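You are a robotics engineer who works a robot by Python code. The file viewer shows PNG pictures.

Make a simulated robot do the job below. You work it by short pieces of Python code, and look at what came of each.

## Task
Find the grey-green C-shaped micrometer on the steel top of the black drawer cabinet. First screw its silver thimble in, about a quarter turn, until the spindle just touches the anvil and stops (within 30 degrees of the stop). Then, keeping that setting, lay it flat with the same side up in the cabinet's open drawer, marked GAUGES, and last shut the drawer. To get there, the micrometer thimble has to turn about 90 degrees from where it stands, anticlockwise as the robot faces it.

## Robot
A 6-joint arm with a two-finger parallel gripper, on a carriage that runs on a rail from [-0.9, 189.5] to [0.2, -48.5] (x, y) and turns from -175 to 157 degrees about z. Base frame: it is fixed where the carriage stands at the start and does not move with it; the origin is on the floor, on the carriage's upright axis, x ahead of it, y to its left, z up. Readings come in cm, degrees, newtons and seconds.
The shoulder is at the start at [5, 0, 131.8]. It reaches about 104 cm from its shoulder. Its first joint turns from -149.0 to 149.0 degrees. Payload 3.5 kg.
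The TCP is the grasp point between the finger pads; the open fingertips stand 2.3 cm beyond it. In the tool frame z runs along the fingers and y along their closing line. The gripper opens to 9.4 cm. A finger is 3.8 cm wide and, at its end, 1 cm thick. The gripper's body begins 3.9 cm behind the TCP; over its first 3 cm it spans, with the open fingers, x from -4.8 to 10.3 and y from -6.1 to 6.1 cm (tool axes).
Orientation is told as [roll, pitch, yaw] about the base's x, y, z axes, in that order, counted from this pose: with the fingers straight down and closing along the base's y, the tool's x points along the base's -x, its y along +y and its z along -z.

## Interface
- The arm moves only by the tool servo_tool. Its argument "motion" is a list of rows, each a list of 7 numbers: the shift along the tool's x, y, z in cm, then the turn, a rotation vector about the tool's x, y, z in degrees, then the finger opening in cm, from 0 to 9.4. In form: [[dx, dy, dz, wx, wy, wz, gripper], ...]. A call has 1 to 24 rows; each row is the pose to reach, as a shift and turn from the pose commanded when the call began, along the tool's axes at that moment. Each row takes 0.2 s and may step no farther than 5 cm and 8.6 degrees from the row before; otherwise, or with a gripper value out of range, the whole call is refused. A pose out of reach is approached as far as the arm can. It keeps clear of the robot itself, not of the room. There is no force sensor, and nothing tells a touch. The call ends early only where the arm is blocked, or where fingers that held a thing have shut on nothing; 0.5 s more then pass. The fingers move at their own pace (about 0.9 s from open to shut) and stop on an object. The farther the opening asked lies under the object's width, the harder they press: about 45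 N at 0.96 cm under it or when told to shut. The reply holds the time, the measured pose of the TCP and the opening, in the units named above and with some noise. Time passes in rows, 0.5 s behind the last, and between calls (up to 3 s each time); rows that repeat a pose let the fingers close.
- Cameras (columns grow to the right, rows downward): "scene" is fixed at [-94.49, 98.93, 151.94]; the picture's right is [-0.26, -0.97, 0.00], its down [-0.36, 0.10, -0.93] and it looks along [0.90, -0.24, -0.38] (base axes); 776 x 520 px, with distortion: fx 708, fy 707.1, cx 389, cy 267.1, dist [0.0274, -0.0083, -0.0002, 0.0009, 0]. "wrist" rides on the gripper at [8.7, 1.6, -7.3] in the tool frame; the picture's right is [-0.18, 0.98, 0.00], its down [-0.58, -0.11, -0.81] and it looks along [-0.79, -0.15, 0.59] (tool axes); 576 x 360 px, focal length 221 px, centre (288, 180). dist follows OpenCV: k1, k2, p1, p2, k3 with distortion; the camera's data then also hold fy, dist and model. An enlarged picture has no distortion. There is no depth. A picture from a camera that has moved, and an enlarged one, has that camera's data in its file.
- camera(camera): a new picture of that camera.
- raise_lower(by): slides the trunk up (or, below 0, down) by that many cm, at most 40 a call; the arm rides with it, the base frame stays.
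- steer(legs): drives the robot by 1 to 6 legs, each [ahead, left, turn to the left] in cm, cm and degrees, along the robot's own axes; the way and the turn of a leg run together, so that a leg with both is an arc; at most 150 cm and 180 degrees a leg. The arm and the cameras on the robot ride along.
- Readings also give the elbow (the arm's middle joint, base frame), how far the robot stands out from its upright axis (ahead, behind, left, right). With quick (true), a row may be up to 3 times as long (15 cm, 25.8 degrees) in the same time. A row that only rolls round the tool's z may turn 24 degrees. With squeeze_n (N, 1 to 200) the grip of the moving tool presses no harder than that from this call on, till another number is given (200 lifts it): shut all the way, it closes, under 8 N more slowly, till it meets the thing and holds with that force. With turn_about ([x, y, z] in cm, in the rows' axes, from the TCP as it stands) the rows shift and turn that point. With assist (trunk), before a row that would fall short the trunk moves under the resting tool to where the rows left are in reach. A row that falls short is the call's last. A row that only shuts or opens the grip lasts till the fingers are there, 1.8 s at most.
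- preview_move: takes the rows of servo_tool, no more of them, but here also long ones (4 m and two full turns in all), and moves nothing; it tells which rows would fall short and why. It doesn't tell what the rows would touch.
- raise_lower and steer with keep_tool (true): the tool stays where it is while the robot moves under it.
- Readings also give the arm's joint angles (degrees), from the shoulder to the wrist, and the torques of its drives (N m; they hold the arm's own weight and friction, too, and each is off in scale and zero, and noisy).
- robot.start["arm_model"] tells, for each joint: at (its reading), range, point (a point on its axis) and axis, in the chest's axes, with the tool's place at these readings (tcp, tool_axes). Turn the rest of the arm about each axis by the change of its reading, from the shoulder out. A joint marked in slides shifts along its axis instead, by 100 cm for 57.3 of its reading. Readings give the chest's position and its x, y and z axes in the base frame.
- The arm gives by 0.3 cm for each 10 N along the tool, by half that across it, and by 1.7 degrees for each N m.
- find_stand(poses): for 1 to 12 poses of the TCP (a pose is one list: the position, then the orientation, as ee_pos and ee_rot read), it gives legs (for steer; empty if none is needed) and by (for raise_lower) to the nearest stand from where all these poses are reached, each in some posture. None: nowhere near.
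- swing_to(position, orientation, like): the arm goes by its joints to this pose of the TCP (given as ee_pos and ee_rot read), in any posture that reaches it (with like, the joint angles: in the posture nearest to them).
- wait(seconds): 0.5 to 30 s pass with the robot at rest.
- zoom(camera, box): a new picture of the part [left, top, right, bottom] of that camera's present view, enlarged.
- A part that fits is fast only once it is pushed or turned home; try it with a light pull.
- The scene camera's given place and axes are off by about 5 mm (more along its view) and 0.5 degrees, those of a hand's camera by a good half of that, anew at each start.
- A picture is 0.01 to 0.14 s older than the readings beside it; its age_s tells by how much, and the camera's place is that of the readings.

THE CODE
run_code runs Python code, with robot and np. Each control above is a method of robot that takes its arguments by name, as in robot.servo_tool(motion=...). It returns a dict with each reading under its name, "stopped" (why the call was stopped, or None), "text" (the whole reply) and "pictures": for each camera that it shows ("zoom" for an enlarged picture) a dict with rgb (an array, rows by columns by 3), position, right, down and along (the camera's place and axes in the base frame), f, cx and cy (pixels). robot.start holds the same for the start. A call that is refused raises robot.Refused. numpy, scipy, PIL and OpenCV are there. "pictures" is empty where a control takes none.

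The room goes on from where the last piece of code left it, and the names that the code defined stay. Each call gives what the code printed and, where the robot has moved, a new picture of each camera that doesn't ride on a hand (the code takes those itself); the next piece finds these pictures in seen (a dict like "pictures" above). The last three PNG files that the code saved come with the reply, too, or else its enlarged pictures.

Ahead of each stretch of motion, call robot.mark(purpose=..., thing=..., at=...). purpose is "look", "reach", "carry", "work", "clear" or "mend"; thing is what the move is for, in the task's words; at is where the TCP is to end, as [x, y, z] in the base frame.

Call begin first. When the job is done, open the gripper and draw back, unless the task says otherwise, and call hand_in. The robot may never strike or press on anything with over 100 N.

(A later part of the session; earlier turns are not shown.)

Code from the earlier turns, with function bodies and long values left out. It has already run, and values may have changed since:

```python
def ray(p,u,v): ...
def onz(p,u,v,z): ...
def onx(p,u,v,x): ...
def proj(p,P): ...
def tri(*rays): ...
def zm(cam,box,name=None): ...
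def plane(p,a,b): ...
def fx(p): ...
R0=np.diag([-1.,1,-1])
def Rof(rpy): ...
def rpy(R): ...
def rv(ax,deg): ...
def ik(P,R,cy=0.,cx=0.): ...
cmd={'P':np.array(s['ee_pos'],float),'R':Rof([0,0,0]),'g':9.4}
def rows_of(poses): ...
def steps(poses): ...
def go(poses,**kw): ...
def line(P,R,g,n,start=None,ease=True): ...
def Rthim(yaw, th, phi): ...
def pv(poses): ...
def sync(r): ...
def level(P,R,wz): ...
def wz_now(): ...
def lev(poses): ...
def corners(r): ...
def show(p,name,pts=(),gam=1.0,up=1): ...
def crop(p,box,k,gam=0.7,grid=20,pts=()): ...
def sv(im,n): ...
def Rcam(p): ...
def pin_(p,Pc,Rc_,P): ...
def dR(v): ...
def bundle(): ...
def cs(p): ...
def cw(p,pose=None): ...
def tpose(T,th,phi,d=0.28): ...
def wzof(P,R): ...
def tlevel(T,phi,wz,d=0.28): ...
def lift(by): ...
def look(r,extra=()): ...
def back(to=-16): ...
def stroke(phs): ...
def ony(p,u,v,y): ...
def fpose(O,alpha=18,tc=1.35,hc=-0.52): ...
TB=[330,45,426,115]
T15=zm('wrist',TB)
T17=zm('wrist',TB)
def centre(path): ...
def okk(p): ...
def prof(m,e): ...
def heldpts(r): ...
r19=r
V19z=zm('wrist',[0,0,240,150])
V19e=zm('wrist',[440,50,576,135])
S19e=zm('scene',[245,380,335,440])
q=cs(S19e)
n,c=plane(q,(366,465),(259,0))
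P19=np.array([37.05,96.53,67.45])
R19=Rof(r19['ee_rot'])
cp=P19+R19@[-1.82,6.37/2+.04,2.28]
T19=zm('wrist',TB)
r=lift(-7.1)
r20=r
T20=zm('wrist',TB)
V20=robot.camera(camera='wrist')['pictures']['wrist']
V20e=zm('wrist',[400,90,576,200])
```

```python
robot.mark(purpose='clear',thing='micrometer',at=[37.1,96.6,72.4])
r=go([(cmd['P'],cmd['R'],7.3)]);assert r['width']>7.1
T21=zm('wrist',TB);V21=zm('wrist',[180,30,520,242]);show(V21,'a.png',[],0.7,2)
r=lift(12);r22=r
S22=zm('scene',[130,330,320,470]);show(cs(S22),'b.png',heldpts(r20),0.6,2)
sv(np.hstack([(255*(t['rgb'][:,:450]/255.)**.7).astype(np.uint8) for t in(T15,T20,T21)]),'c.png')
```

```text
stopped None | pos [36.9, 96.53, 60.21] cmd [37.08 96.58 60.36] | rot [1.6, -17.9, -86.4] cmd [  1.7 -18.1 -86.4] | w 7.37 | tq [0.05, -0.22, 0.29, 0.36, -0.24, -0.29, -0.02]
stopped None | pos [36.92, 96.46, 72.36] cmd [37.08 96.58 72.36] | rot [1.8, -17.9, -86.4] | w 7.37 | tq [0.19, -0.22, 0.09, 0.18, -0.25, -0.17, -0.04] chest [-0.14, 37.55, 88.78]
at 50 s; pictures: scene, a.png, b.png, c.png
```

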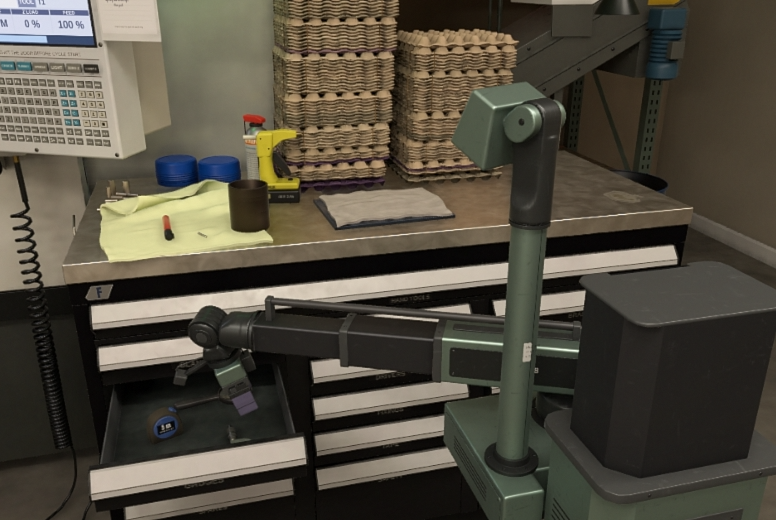

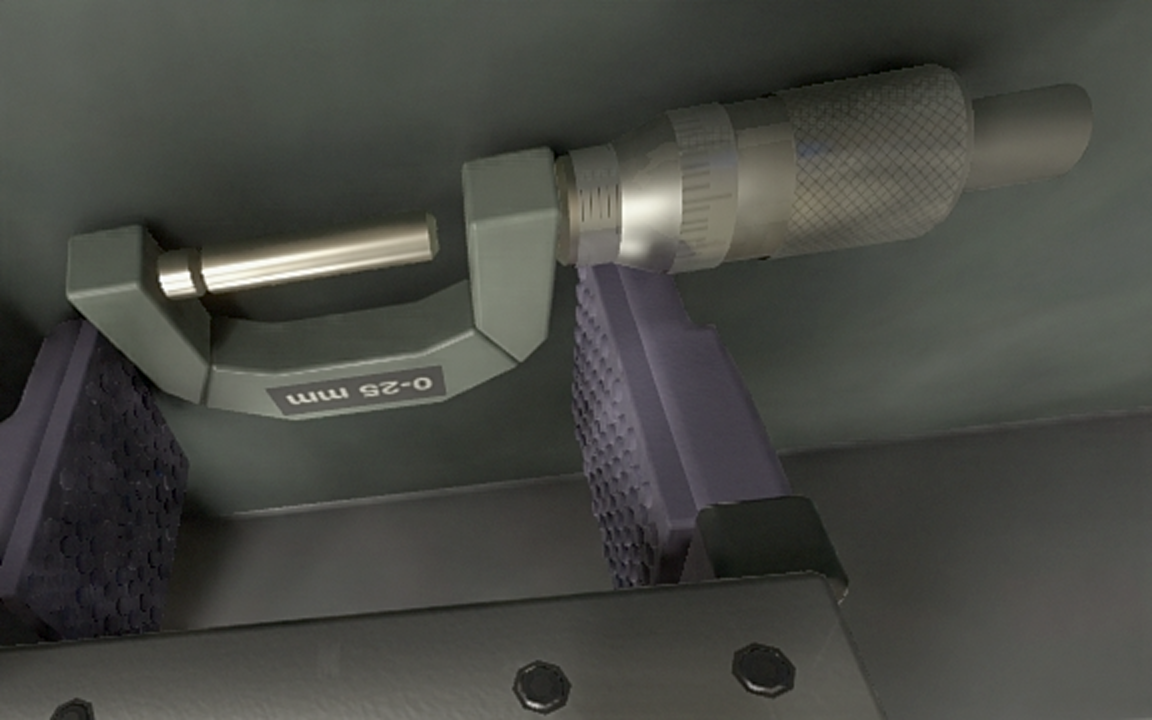

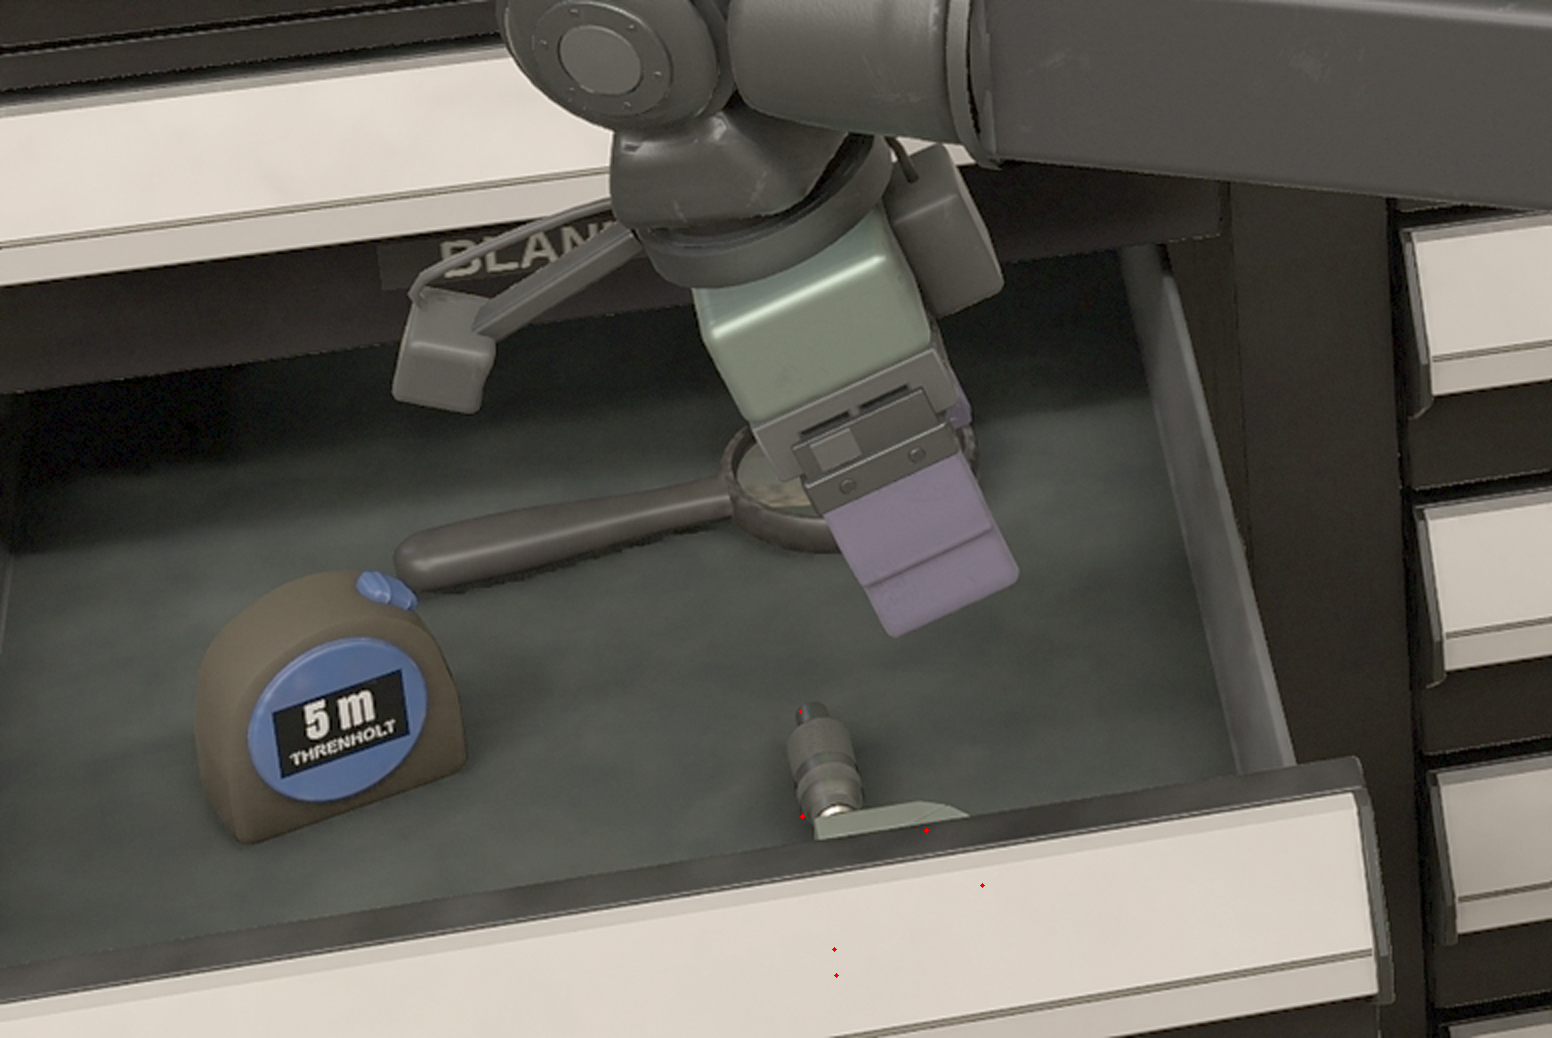

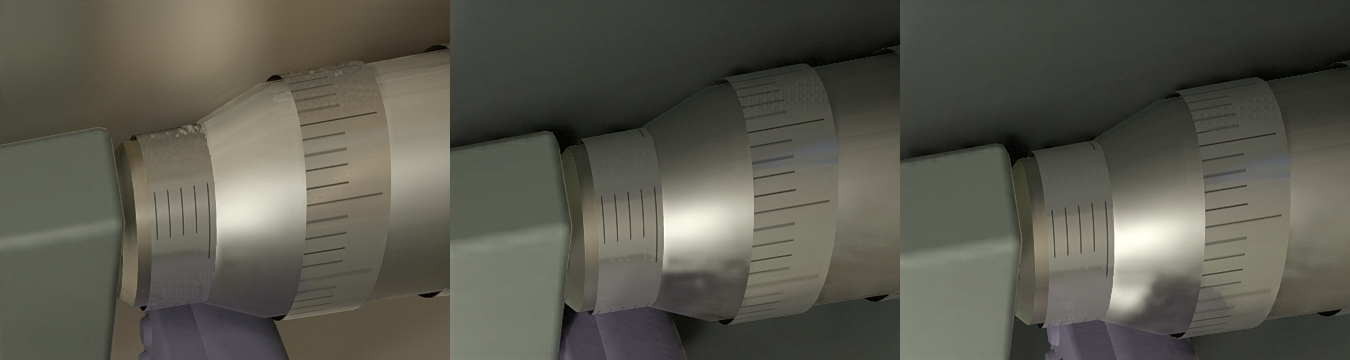

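```python
Rq=rv([0,-1,0],60)@R0;Pq=level([17.6,104.5,0],Rq,88.76)
j=ik(Pq,Rq,37.6,-0.15);sl=3.64+(j[1]-52.72)/3.49
print(j,ik(Pq+[34,0,0],Rq,37.6,-0.15))
like=[float(v) for v in(j[0]+.55,0,sl,sl,j[3],j[4],j[5])]
robot.mark(purpose='reach',thing='GAUGES drawer',at=[17.6,104.5,64.45])
r=robot.swing_to(position=[float(v) for v in Pq],orientation=[float(v) for v in rpy(Rq)],like=like);print(r['text'])
cmd['P'],cmd['R']=Pq.copy(),Rq
assert np.linalg.norm(np.array(r['ee_pos'])-Pq)<.6 and r['stopped'] is None
r=lift(-15.7);r23=r
S23=zm('scene',[80,360,320,520]);show(cs(S23),'a.png',list(corners(r).values()),0.6,2)
V23=robot.camera(camera='wrist')['pictures']['wrist']
show(cw(V23),'b.png',[[22.85,y,z] for y in(98,101,104.5,108,111) for z in(62.18,63.3)]+[[25.85,y,66.64] for y in(102,104.5,107)],0.7,2)
```

```text
[-91.84  66.93  88.76 -59.99 -91.59  90.92] [-64.54  74.1   88.76 -57.4  -68.14  76.61]
t: 51.2
ee_pos: [17.52, 104.6, 80.08]
ee_rot: [-0.3, -59.8, 0.4]
width: 7.37
joint angles: [-91.3, 0.0, 7.7, 7.7, -59.8, -91.6, 90.7]
joint torques: [0.06, -0.22, -0.06, 0.33, -1.21, 0.05, 0.02]
elbow: [3.04, 94.57, 88.43]
trunk travel left (down, up): [-41.2, 55.8]
robot x, y, heading: [0.01, 37.78, 0.5]
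stands out: [21.8, 28.7, 172.9, 107.2]
chest position: [-0.14, 37.55, 88.8]
chest axes: [[1.0, 0.0097, -0.0001], [-0.0097, 1.0, 0.0], [0.0001, 0.0, 1.0]]
stopped None | pos [17.65, 104.53, 64.34] cmd [ 17.6  104.5   64.46] | rot [-0.1, -59.9, -0.1] | w 7.37 | tq [0.02, -0.22, 0.29, 0.0, -1.06, 0.0, -0.01] chest [-0.14, 37.62, 73.0]
at 53 s; pictures: scene, a.png, b.png
```

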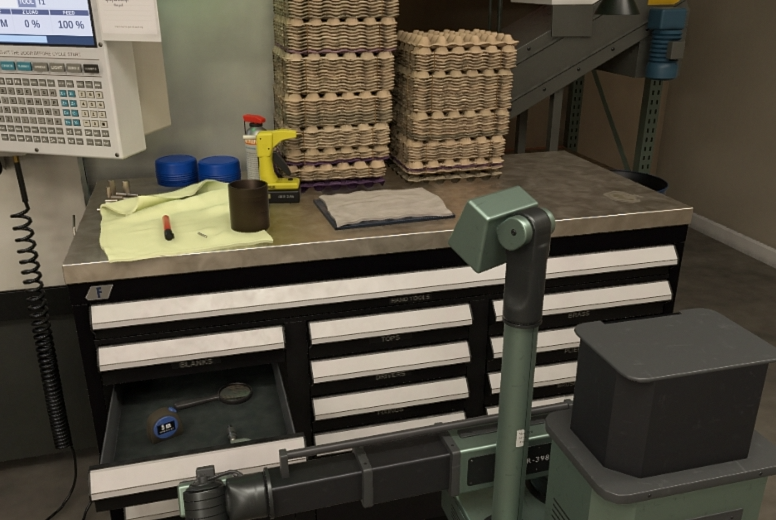

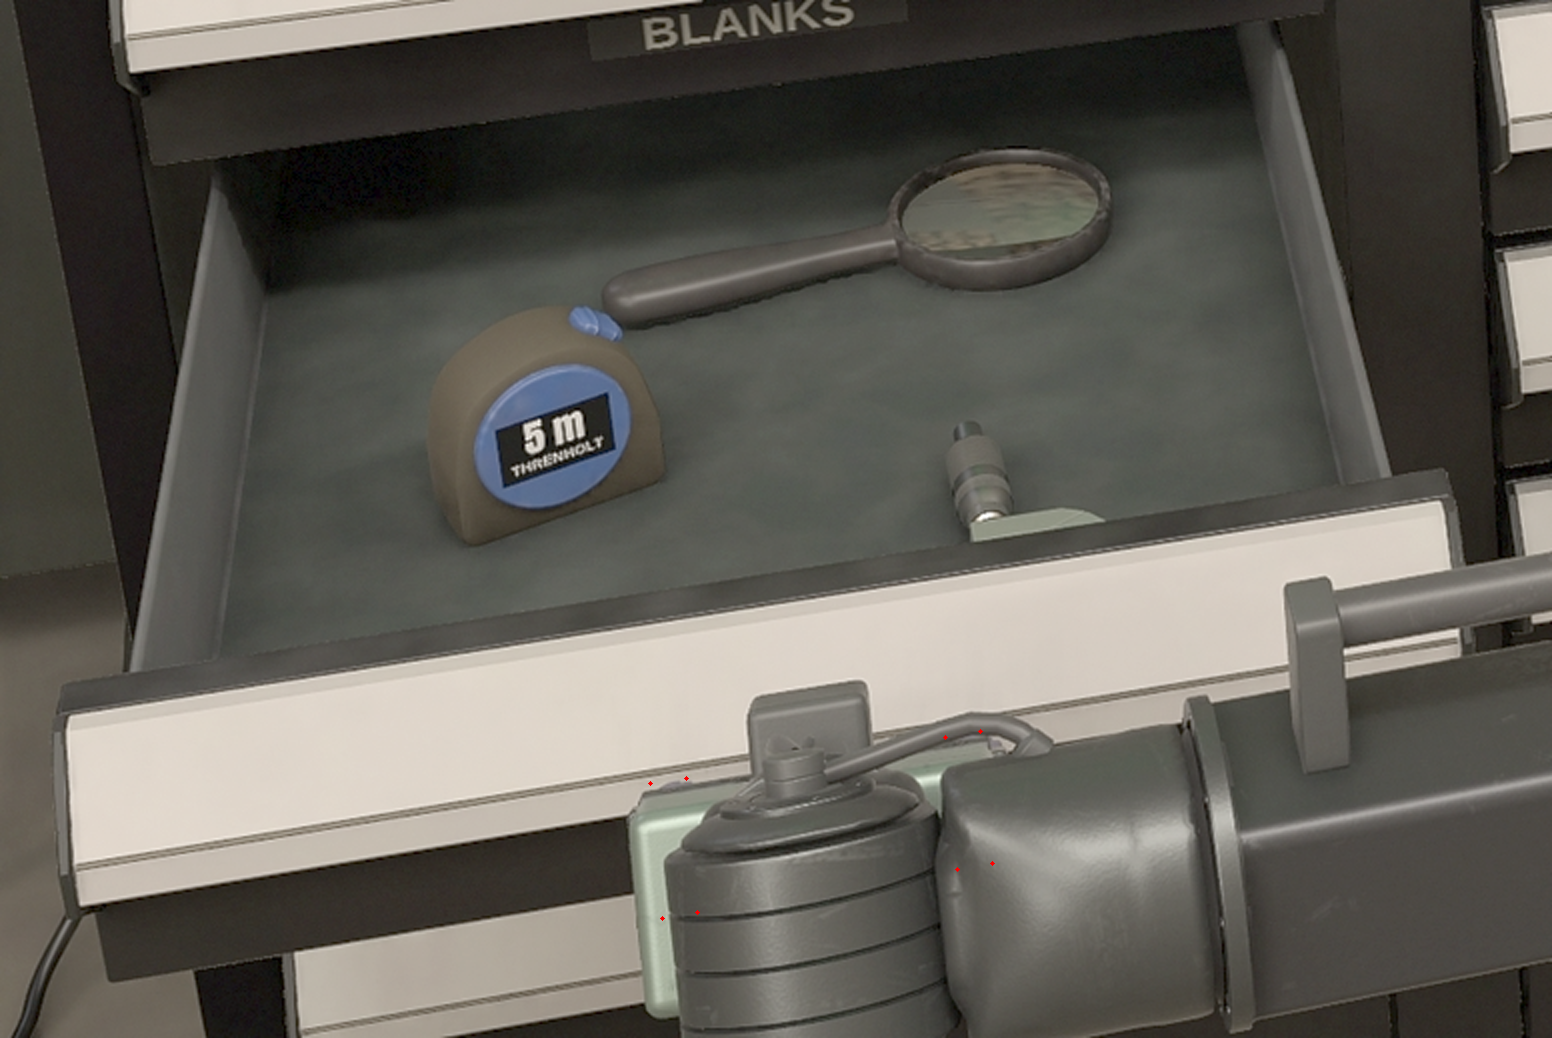

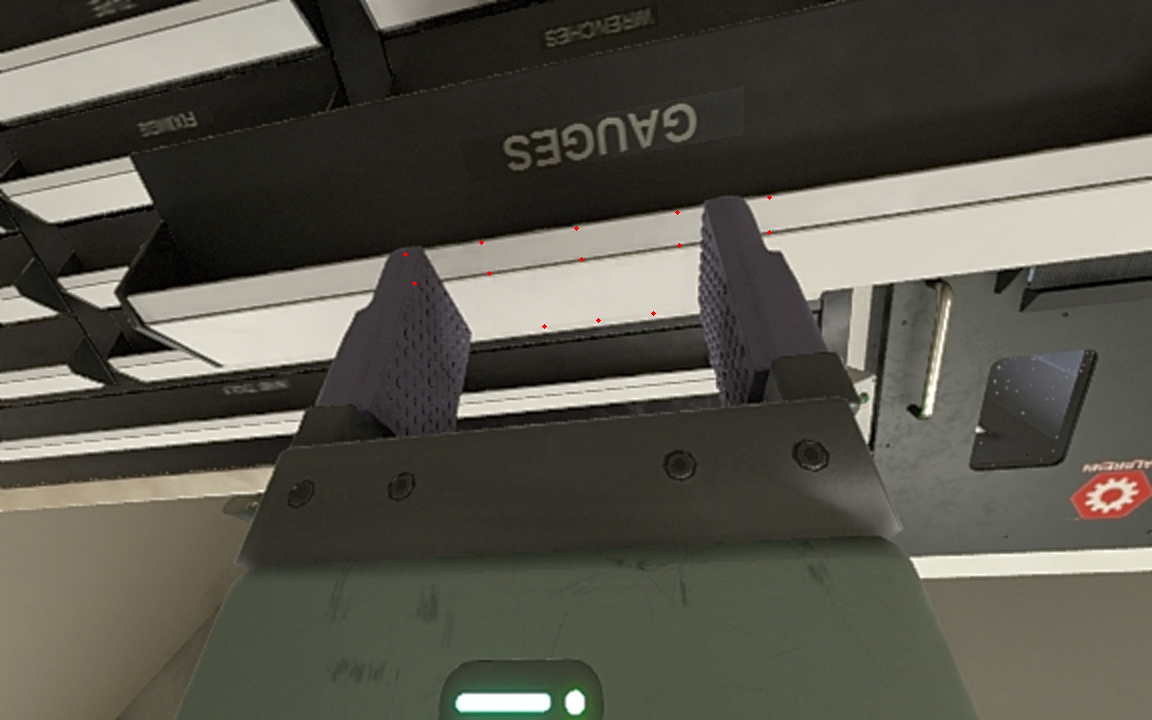

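```python
st=np.array([.9,1.1,.8,.6,.8,1.1,1.4]+[1.7]*13+[1.3,.9,.5,.3]);xs=np.cumsum(st);print(len(st),xs[-1])
def ppath(e): return [(cmd['P']+[x,0,e*x/xs[-1]],cmd['R'],7.3) for x in xs]
oks=[e for e in np.arange(-.4,.41,.05) if okk(ppath(e))];print(np.round(oks,2))
robot.mark(purpose='work',thing='GAUGES drawer',at=[50.9,104.5,64.45])
r=go(ppath(float(np.mean(oks))));print(r['text']);r24=r
S24=zm('scene',[80,320,340,494]);show(cs(S24),'a.png',[[52.9,y,z] for y in(85.5,125.5) for z in(62.18,63.3)],0.6,2)
V24=robot.camera(camera='wrist')['pictures']['wrist'];show(cw(V24),'b.png',[],0.6,2)
```

```text
24 31.799999999999994
[-0.4  -0.35 -0.3  -0.25 -0.2  -0.15 -0.1  -0.05 -0.    0.05  0.1 ]
stopped None | pos [49.13, 104.62, 64.35] cmd [ 49.4  104.5   64.31] | rot [0.1, -59.9, 0.2] cmd [  0. -60.   0.] | w 7.37 | tq [2.29, -0.23, 1.71, 1.5, -1.28, 0.09, 0.03]
t: 58.5
ee_pos: [49.13, 104.62, 64.35]
ee_rot: [0.1, -59.9, 0.2]
width: 7.37
joint angles: [-65.6, 0.0, 9.5, 9.5, -57.5, -69.3, 77.4]
joint torques: [2.29, -0.23, 1.71, 1.5, -1.28, 0.09, 0.03]
elbow: [30.44, 95.59, 72.74]
joints allow a turn about the tool's z of: [90.0, -250.0]
trunk travel left (down, up): [-25.5, 71.5]
robot x, y, heading: [0.01, 37.78, 0.5]
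stands out: [53.0, 28.7, 172.9, 107.2]
chest position: [-0.16, 37.62, 72.99]
chest axes: [[1.0, 0.0098, 0.0002], [-0.0098, 1.0, 0.0001], [-0.0002, -0.0001, 1.0]]
at 59 s; pictures: scene, a.png, b.png
```

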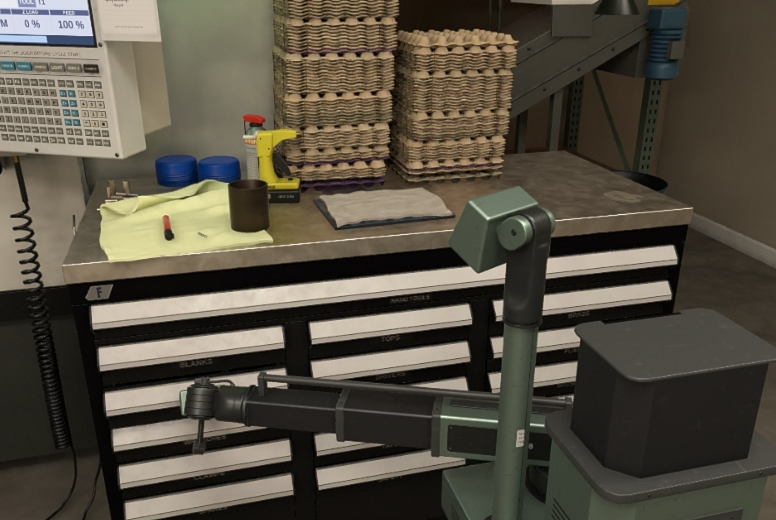

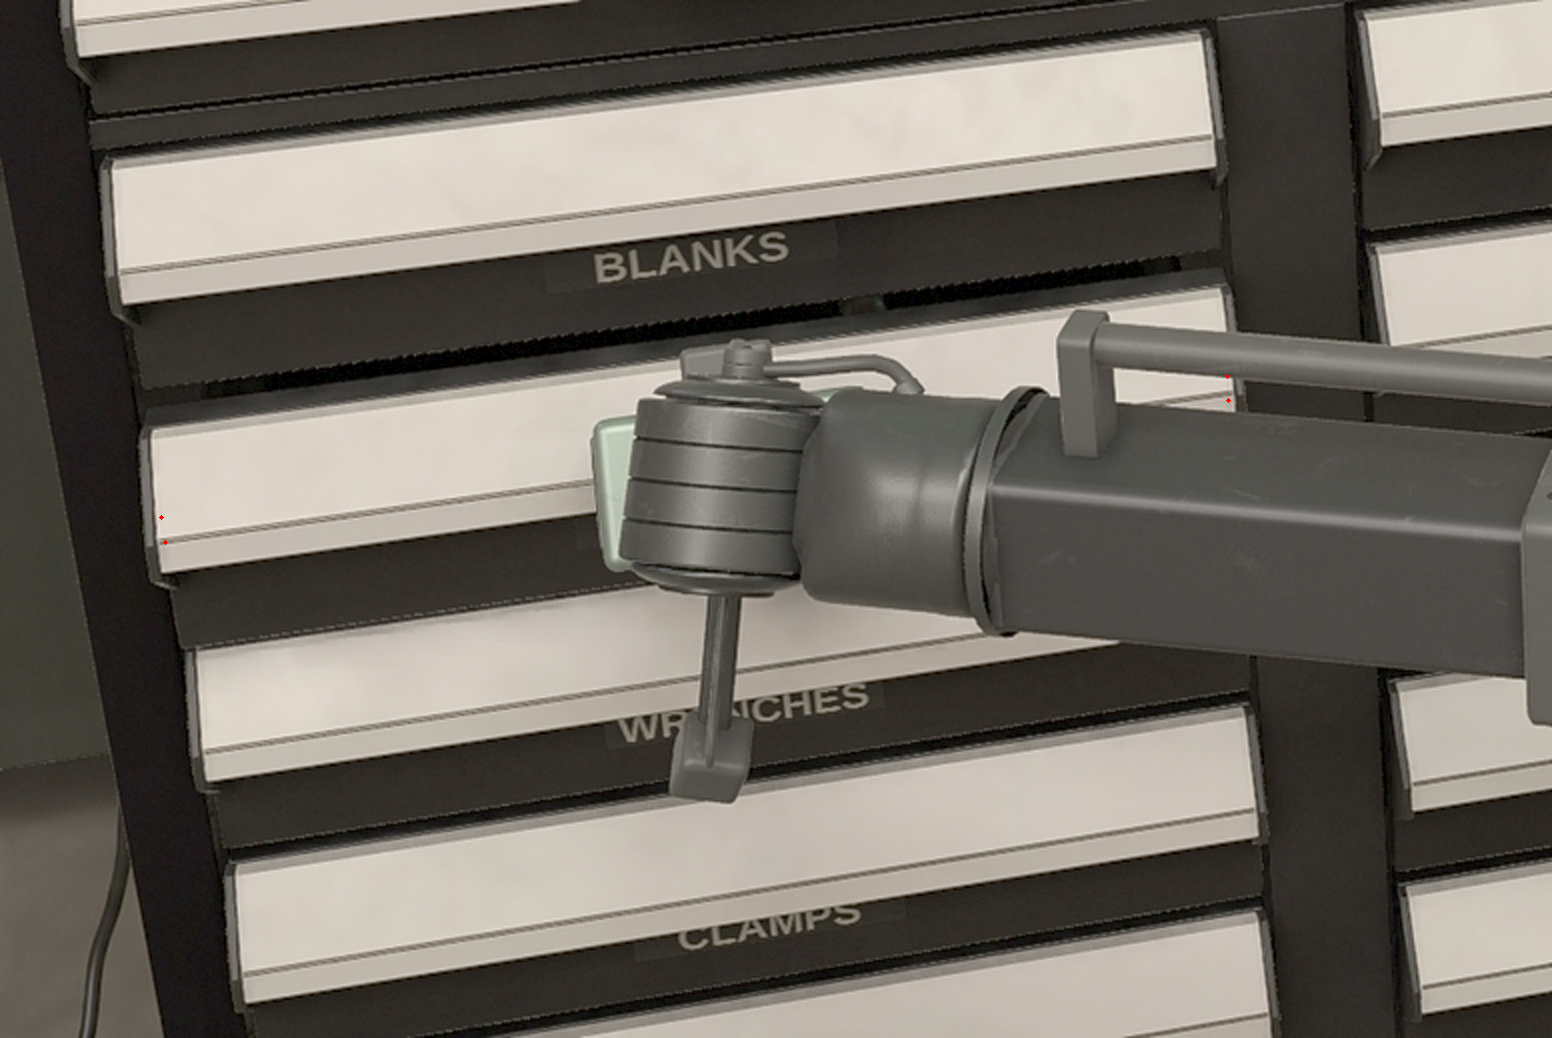

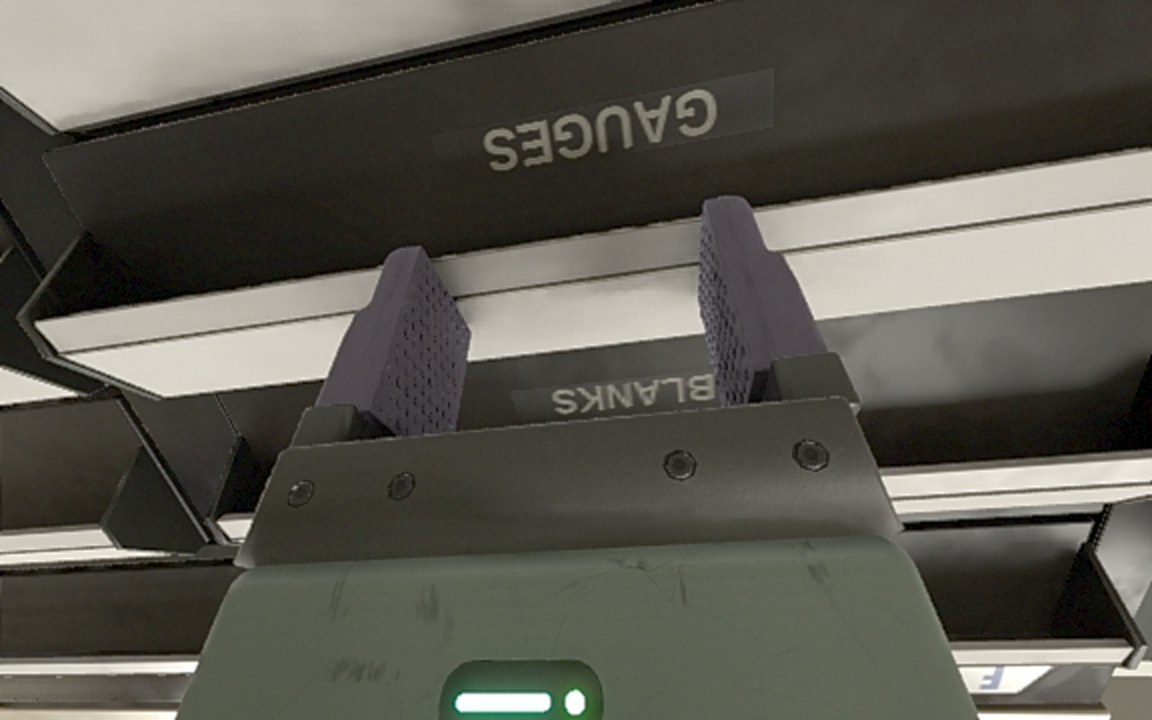

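```python
q=cs(S24)
L_=[onx(q,u/2,v/2,52.9) for u,v in((124,304),(206,781),(247,1003))];print(L_)
zg=(L_[0][2]+L_[1][2])/2;print(zg,onz(q,163/2,572/2,zg))
```

```text
[array([ 52.9 , 125.5 ,  72.48]), array([ 52.9 , 125.5 ,  51.32]), array([ 52.9 , 125.39,  40.69])]
61.90152026671205 [ 51.29 125.46  61.9 ]
at 59 s; pictures: none, as the robot has not moved
```

```python
path=[(cmd['P']+[x,0,0.03*x],cmd['R'],7.3) for x in(.4,.9,1.35,1.65,1.85)];assert okk(path)
r=go(path);r25=r
S25=zm('scene',[80,320,340,494]);show(cs(S25),'a.png',[[52.9,125.5,zg]],0.6,2)
```

```text
stopped None | pos [50.86, 104.58, 64.39] cmd [ 51.25 104.5   64.37] | rot [0.0, -59.8, 0.4] cmd [  0. -60.   0.] | w 7.34 | tq [4.11, -0.2, 5.87, 4.4, -1.54, 0.44, 0.02]
at 60 s; pictures: scene, a.png
```

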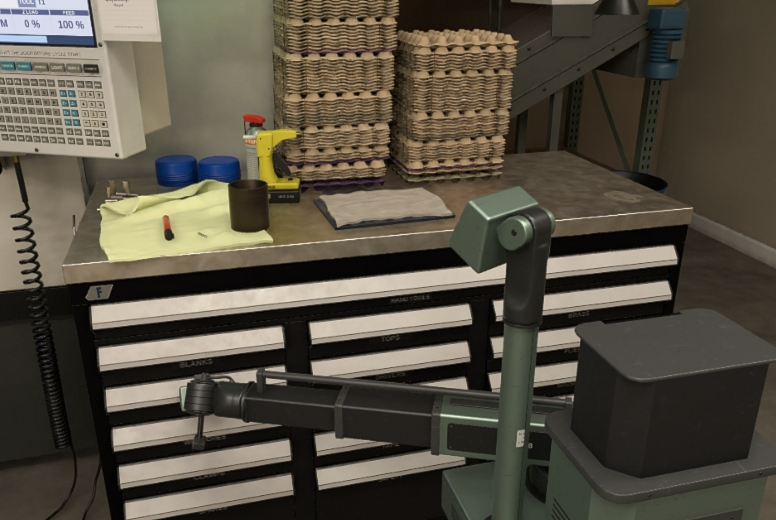

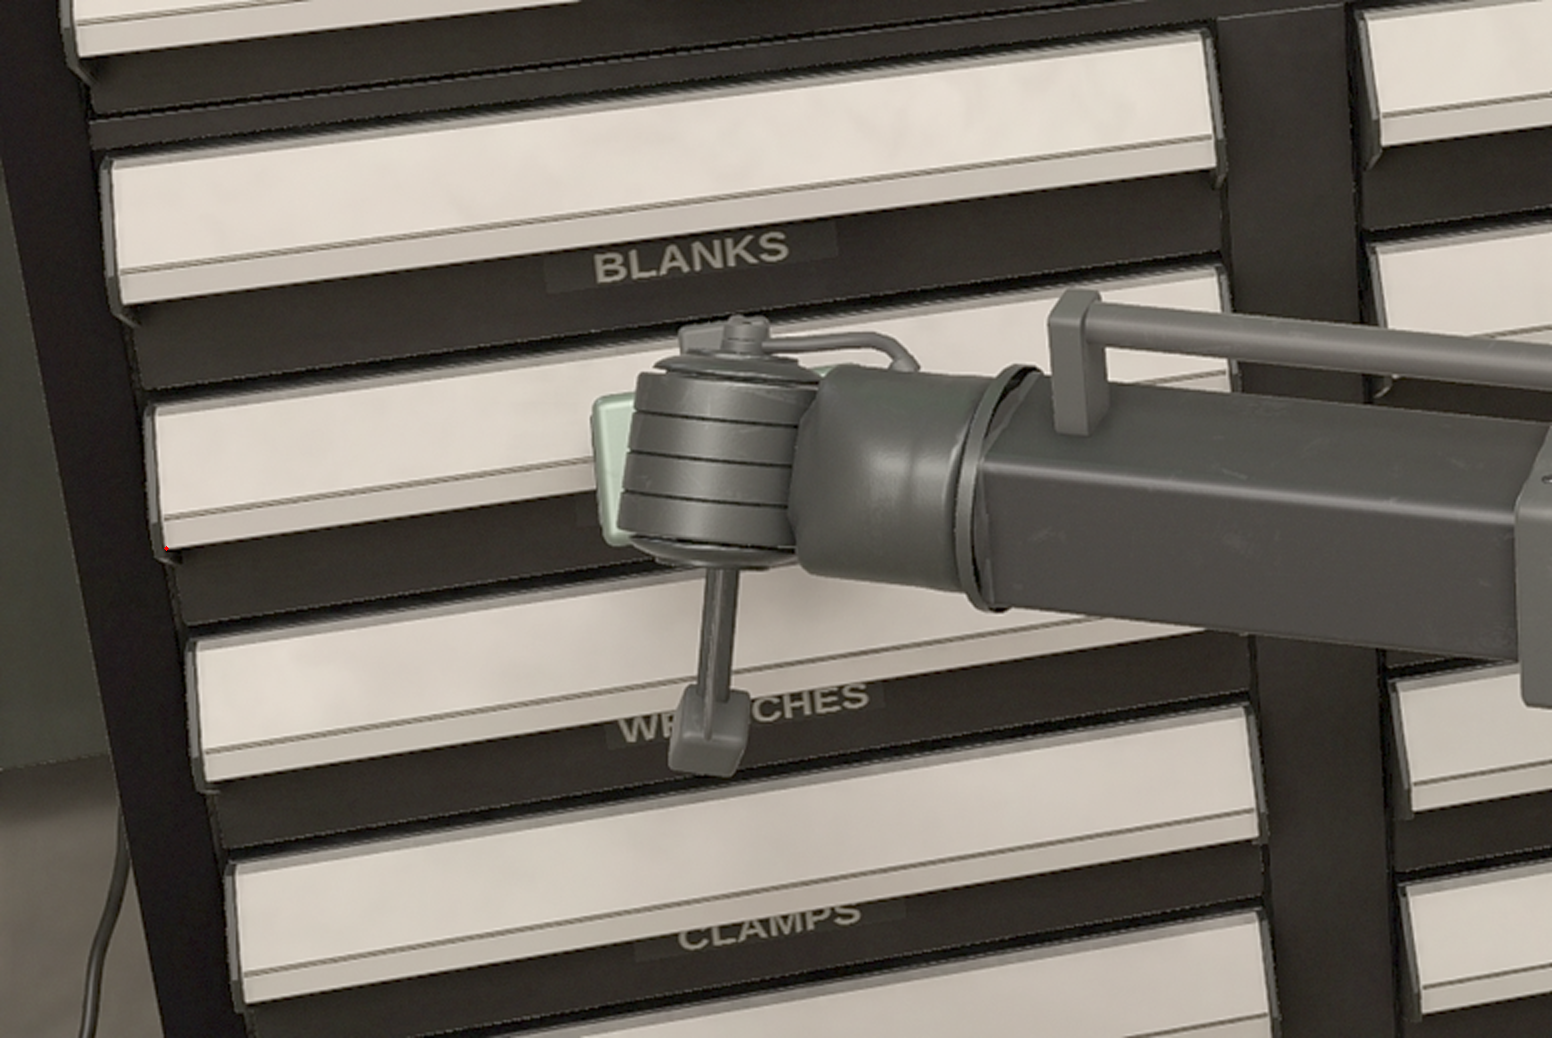

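```python
Pb=cmd['P']+[-16,0,0.05]
path=line(Pb,cmd['R'],9.4,8);assert okk(path)
robot.mark(purpose='clear',thing='GAUGES drawer',at=[float(v) for v in Pb])
r=go(path)
S26=zm('scene',[80,320,340,494]);show(cs(S26),'a.png',[[52.9,125.5,zg]],0.6,2)
```

```text
stopped None | pos [35.3, 104.64, 64.38] cmd [ 35.25 104.5   64.42] | rot [0.4, -59.8, -0.2] cmd [  0. -60.   0.] | w 9.25 | tq [-0.28, -0.22, 0.23, 0.34, -1.15, 0.02, 0.02]
at 62 s; pictures: scene, a.png
```

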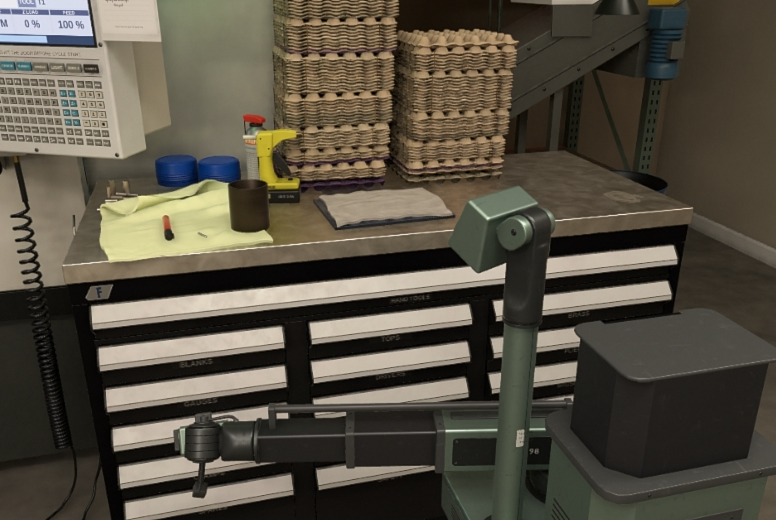

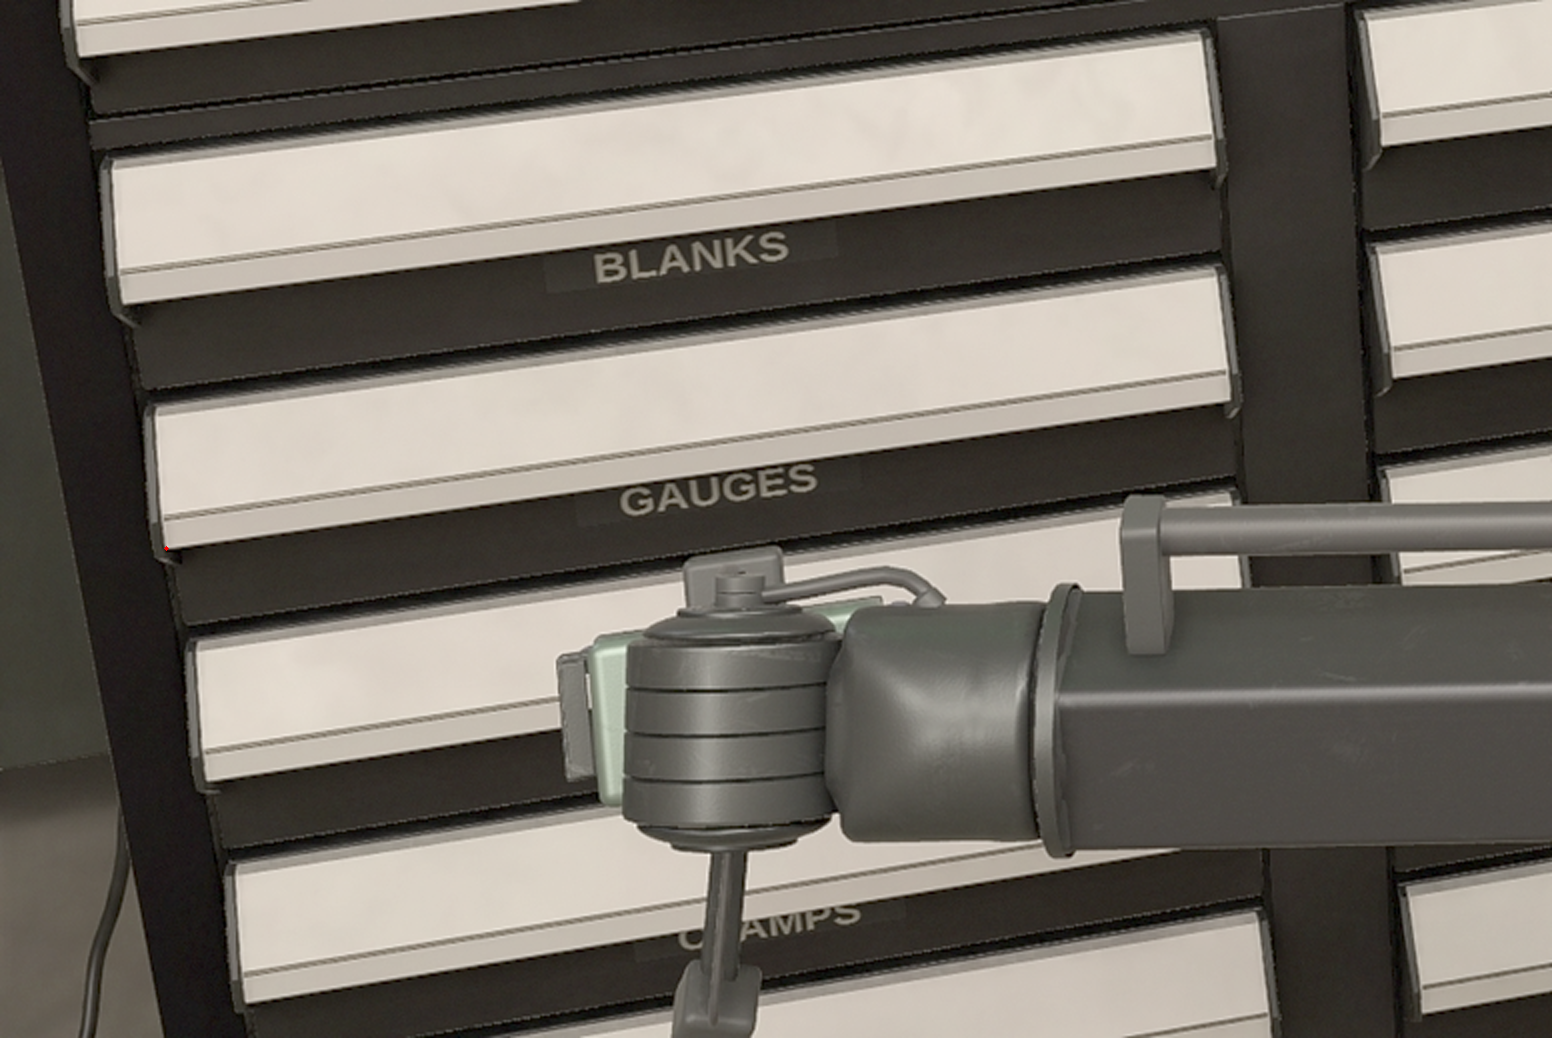

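Request:
hand_in()

```text
Handed in.
```

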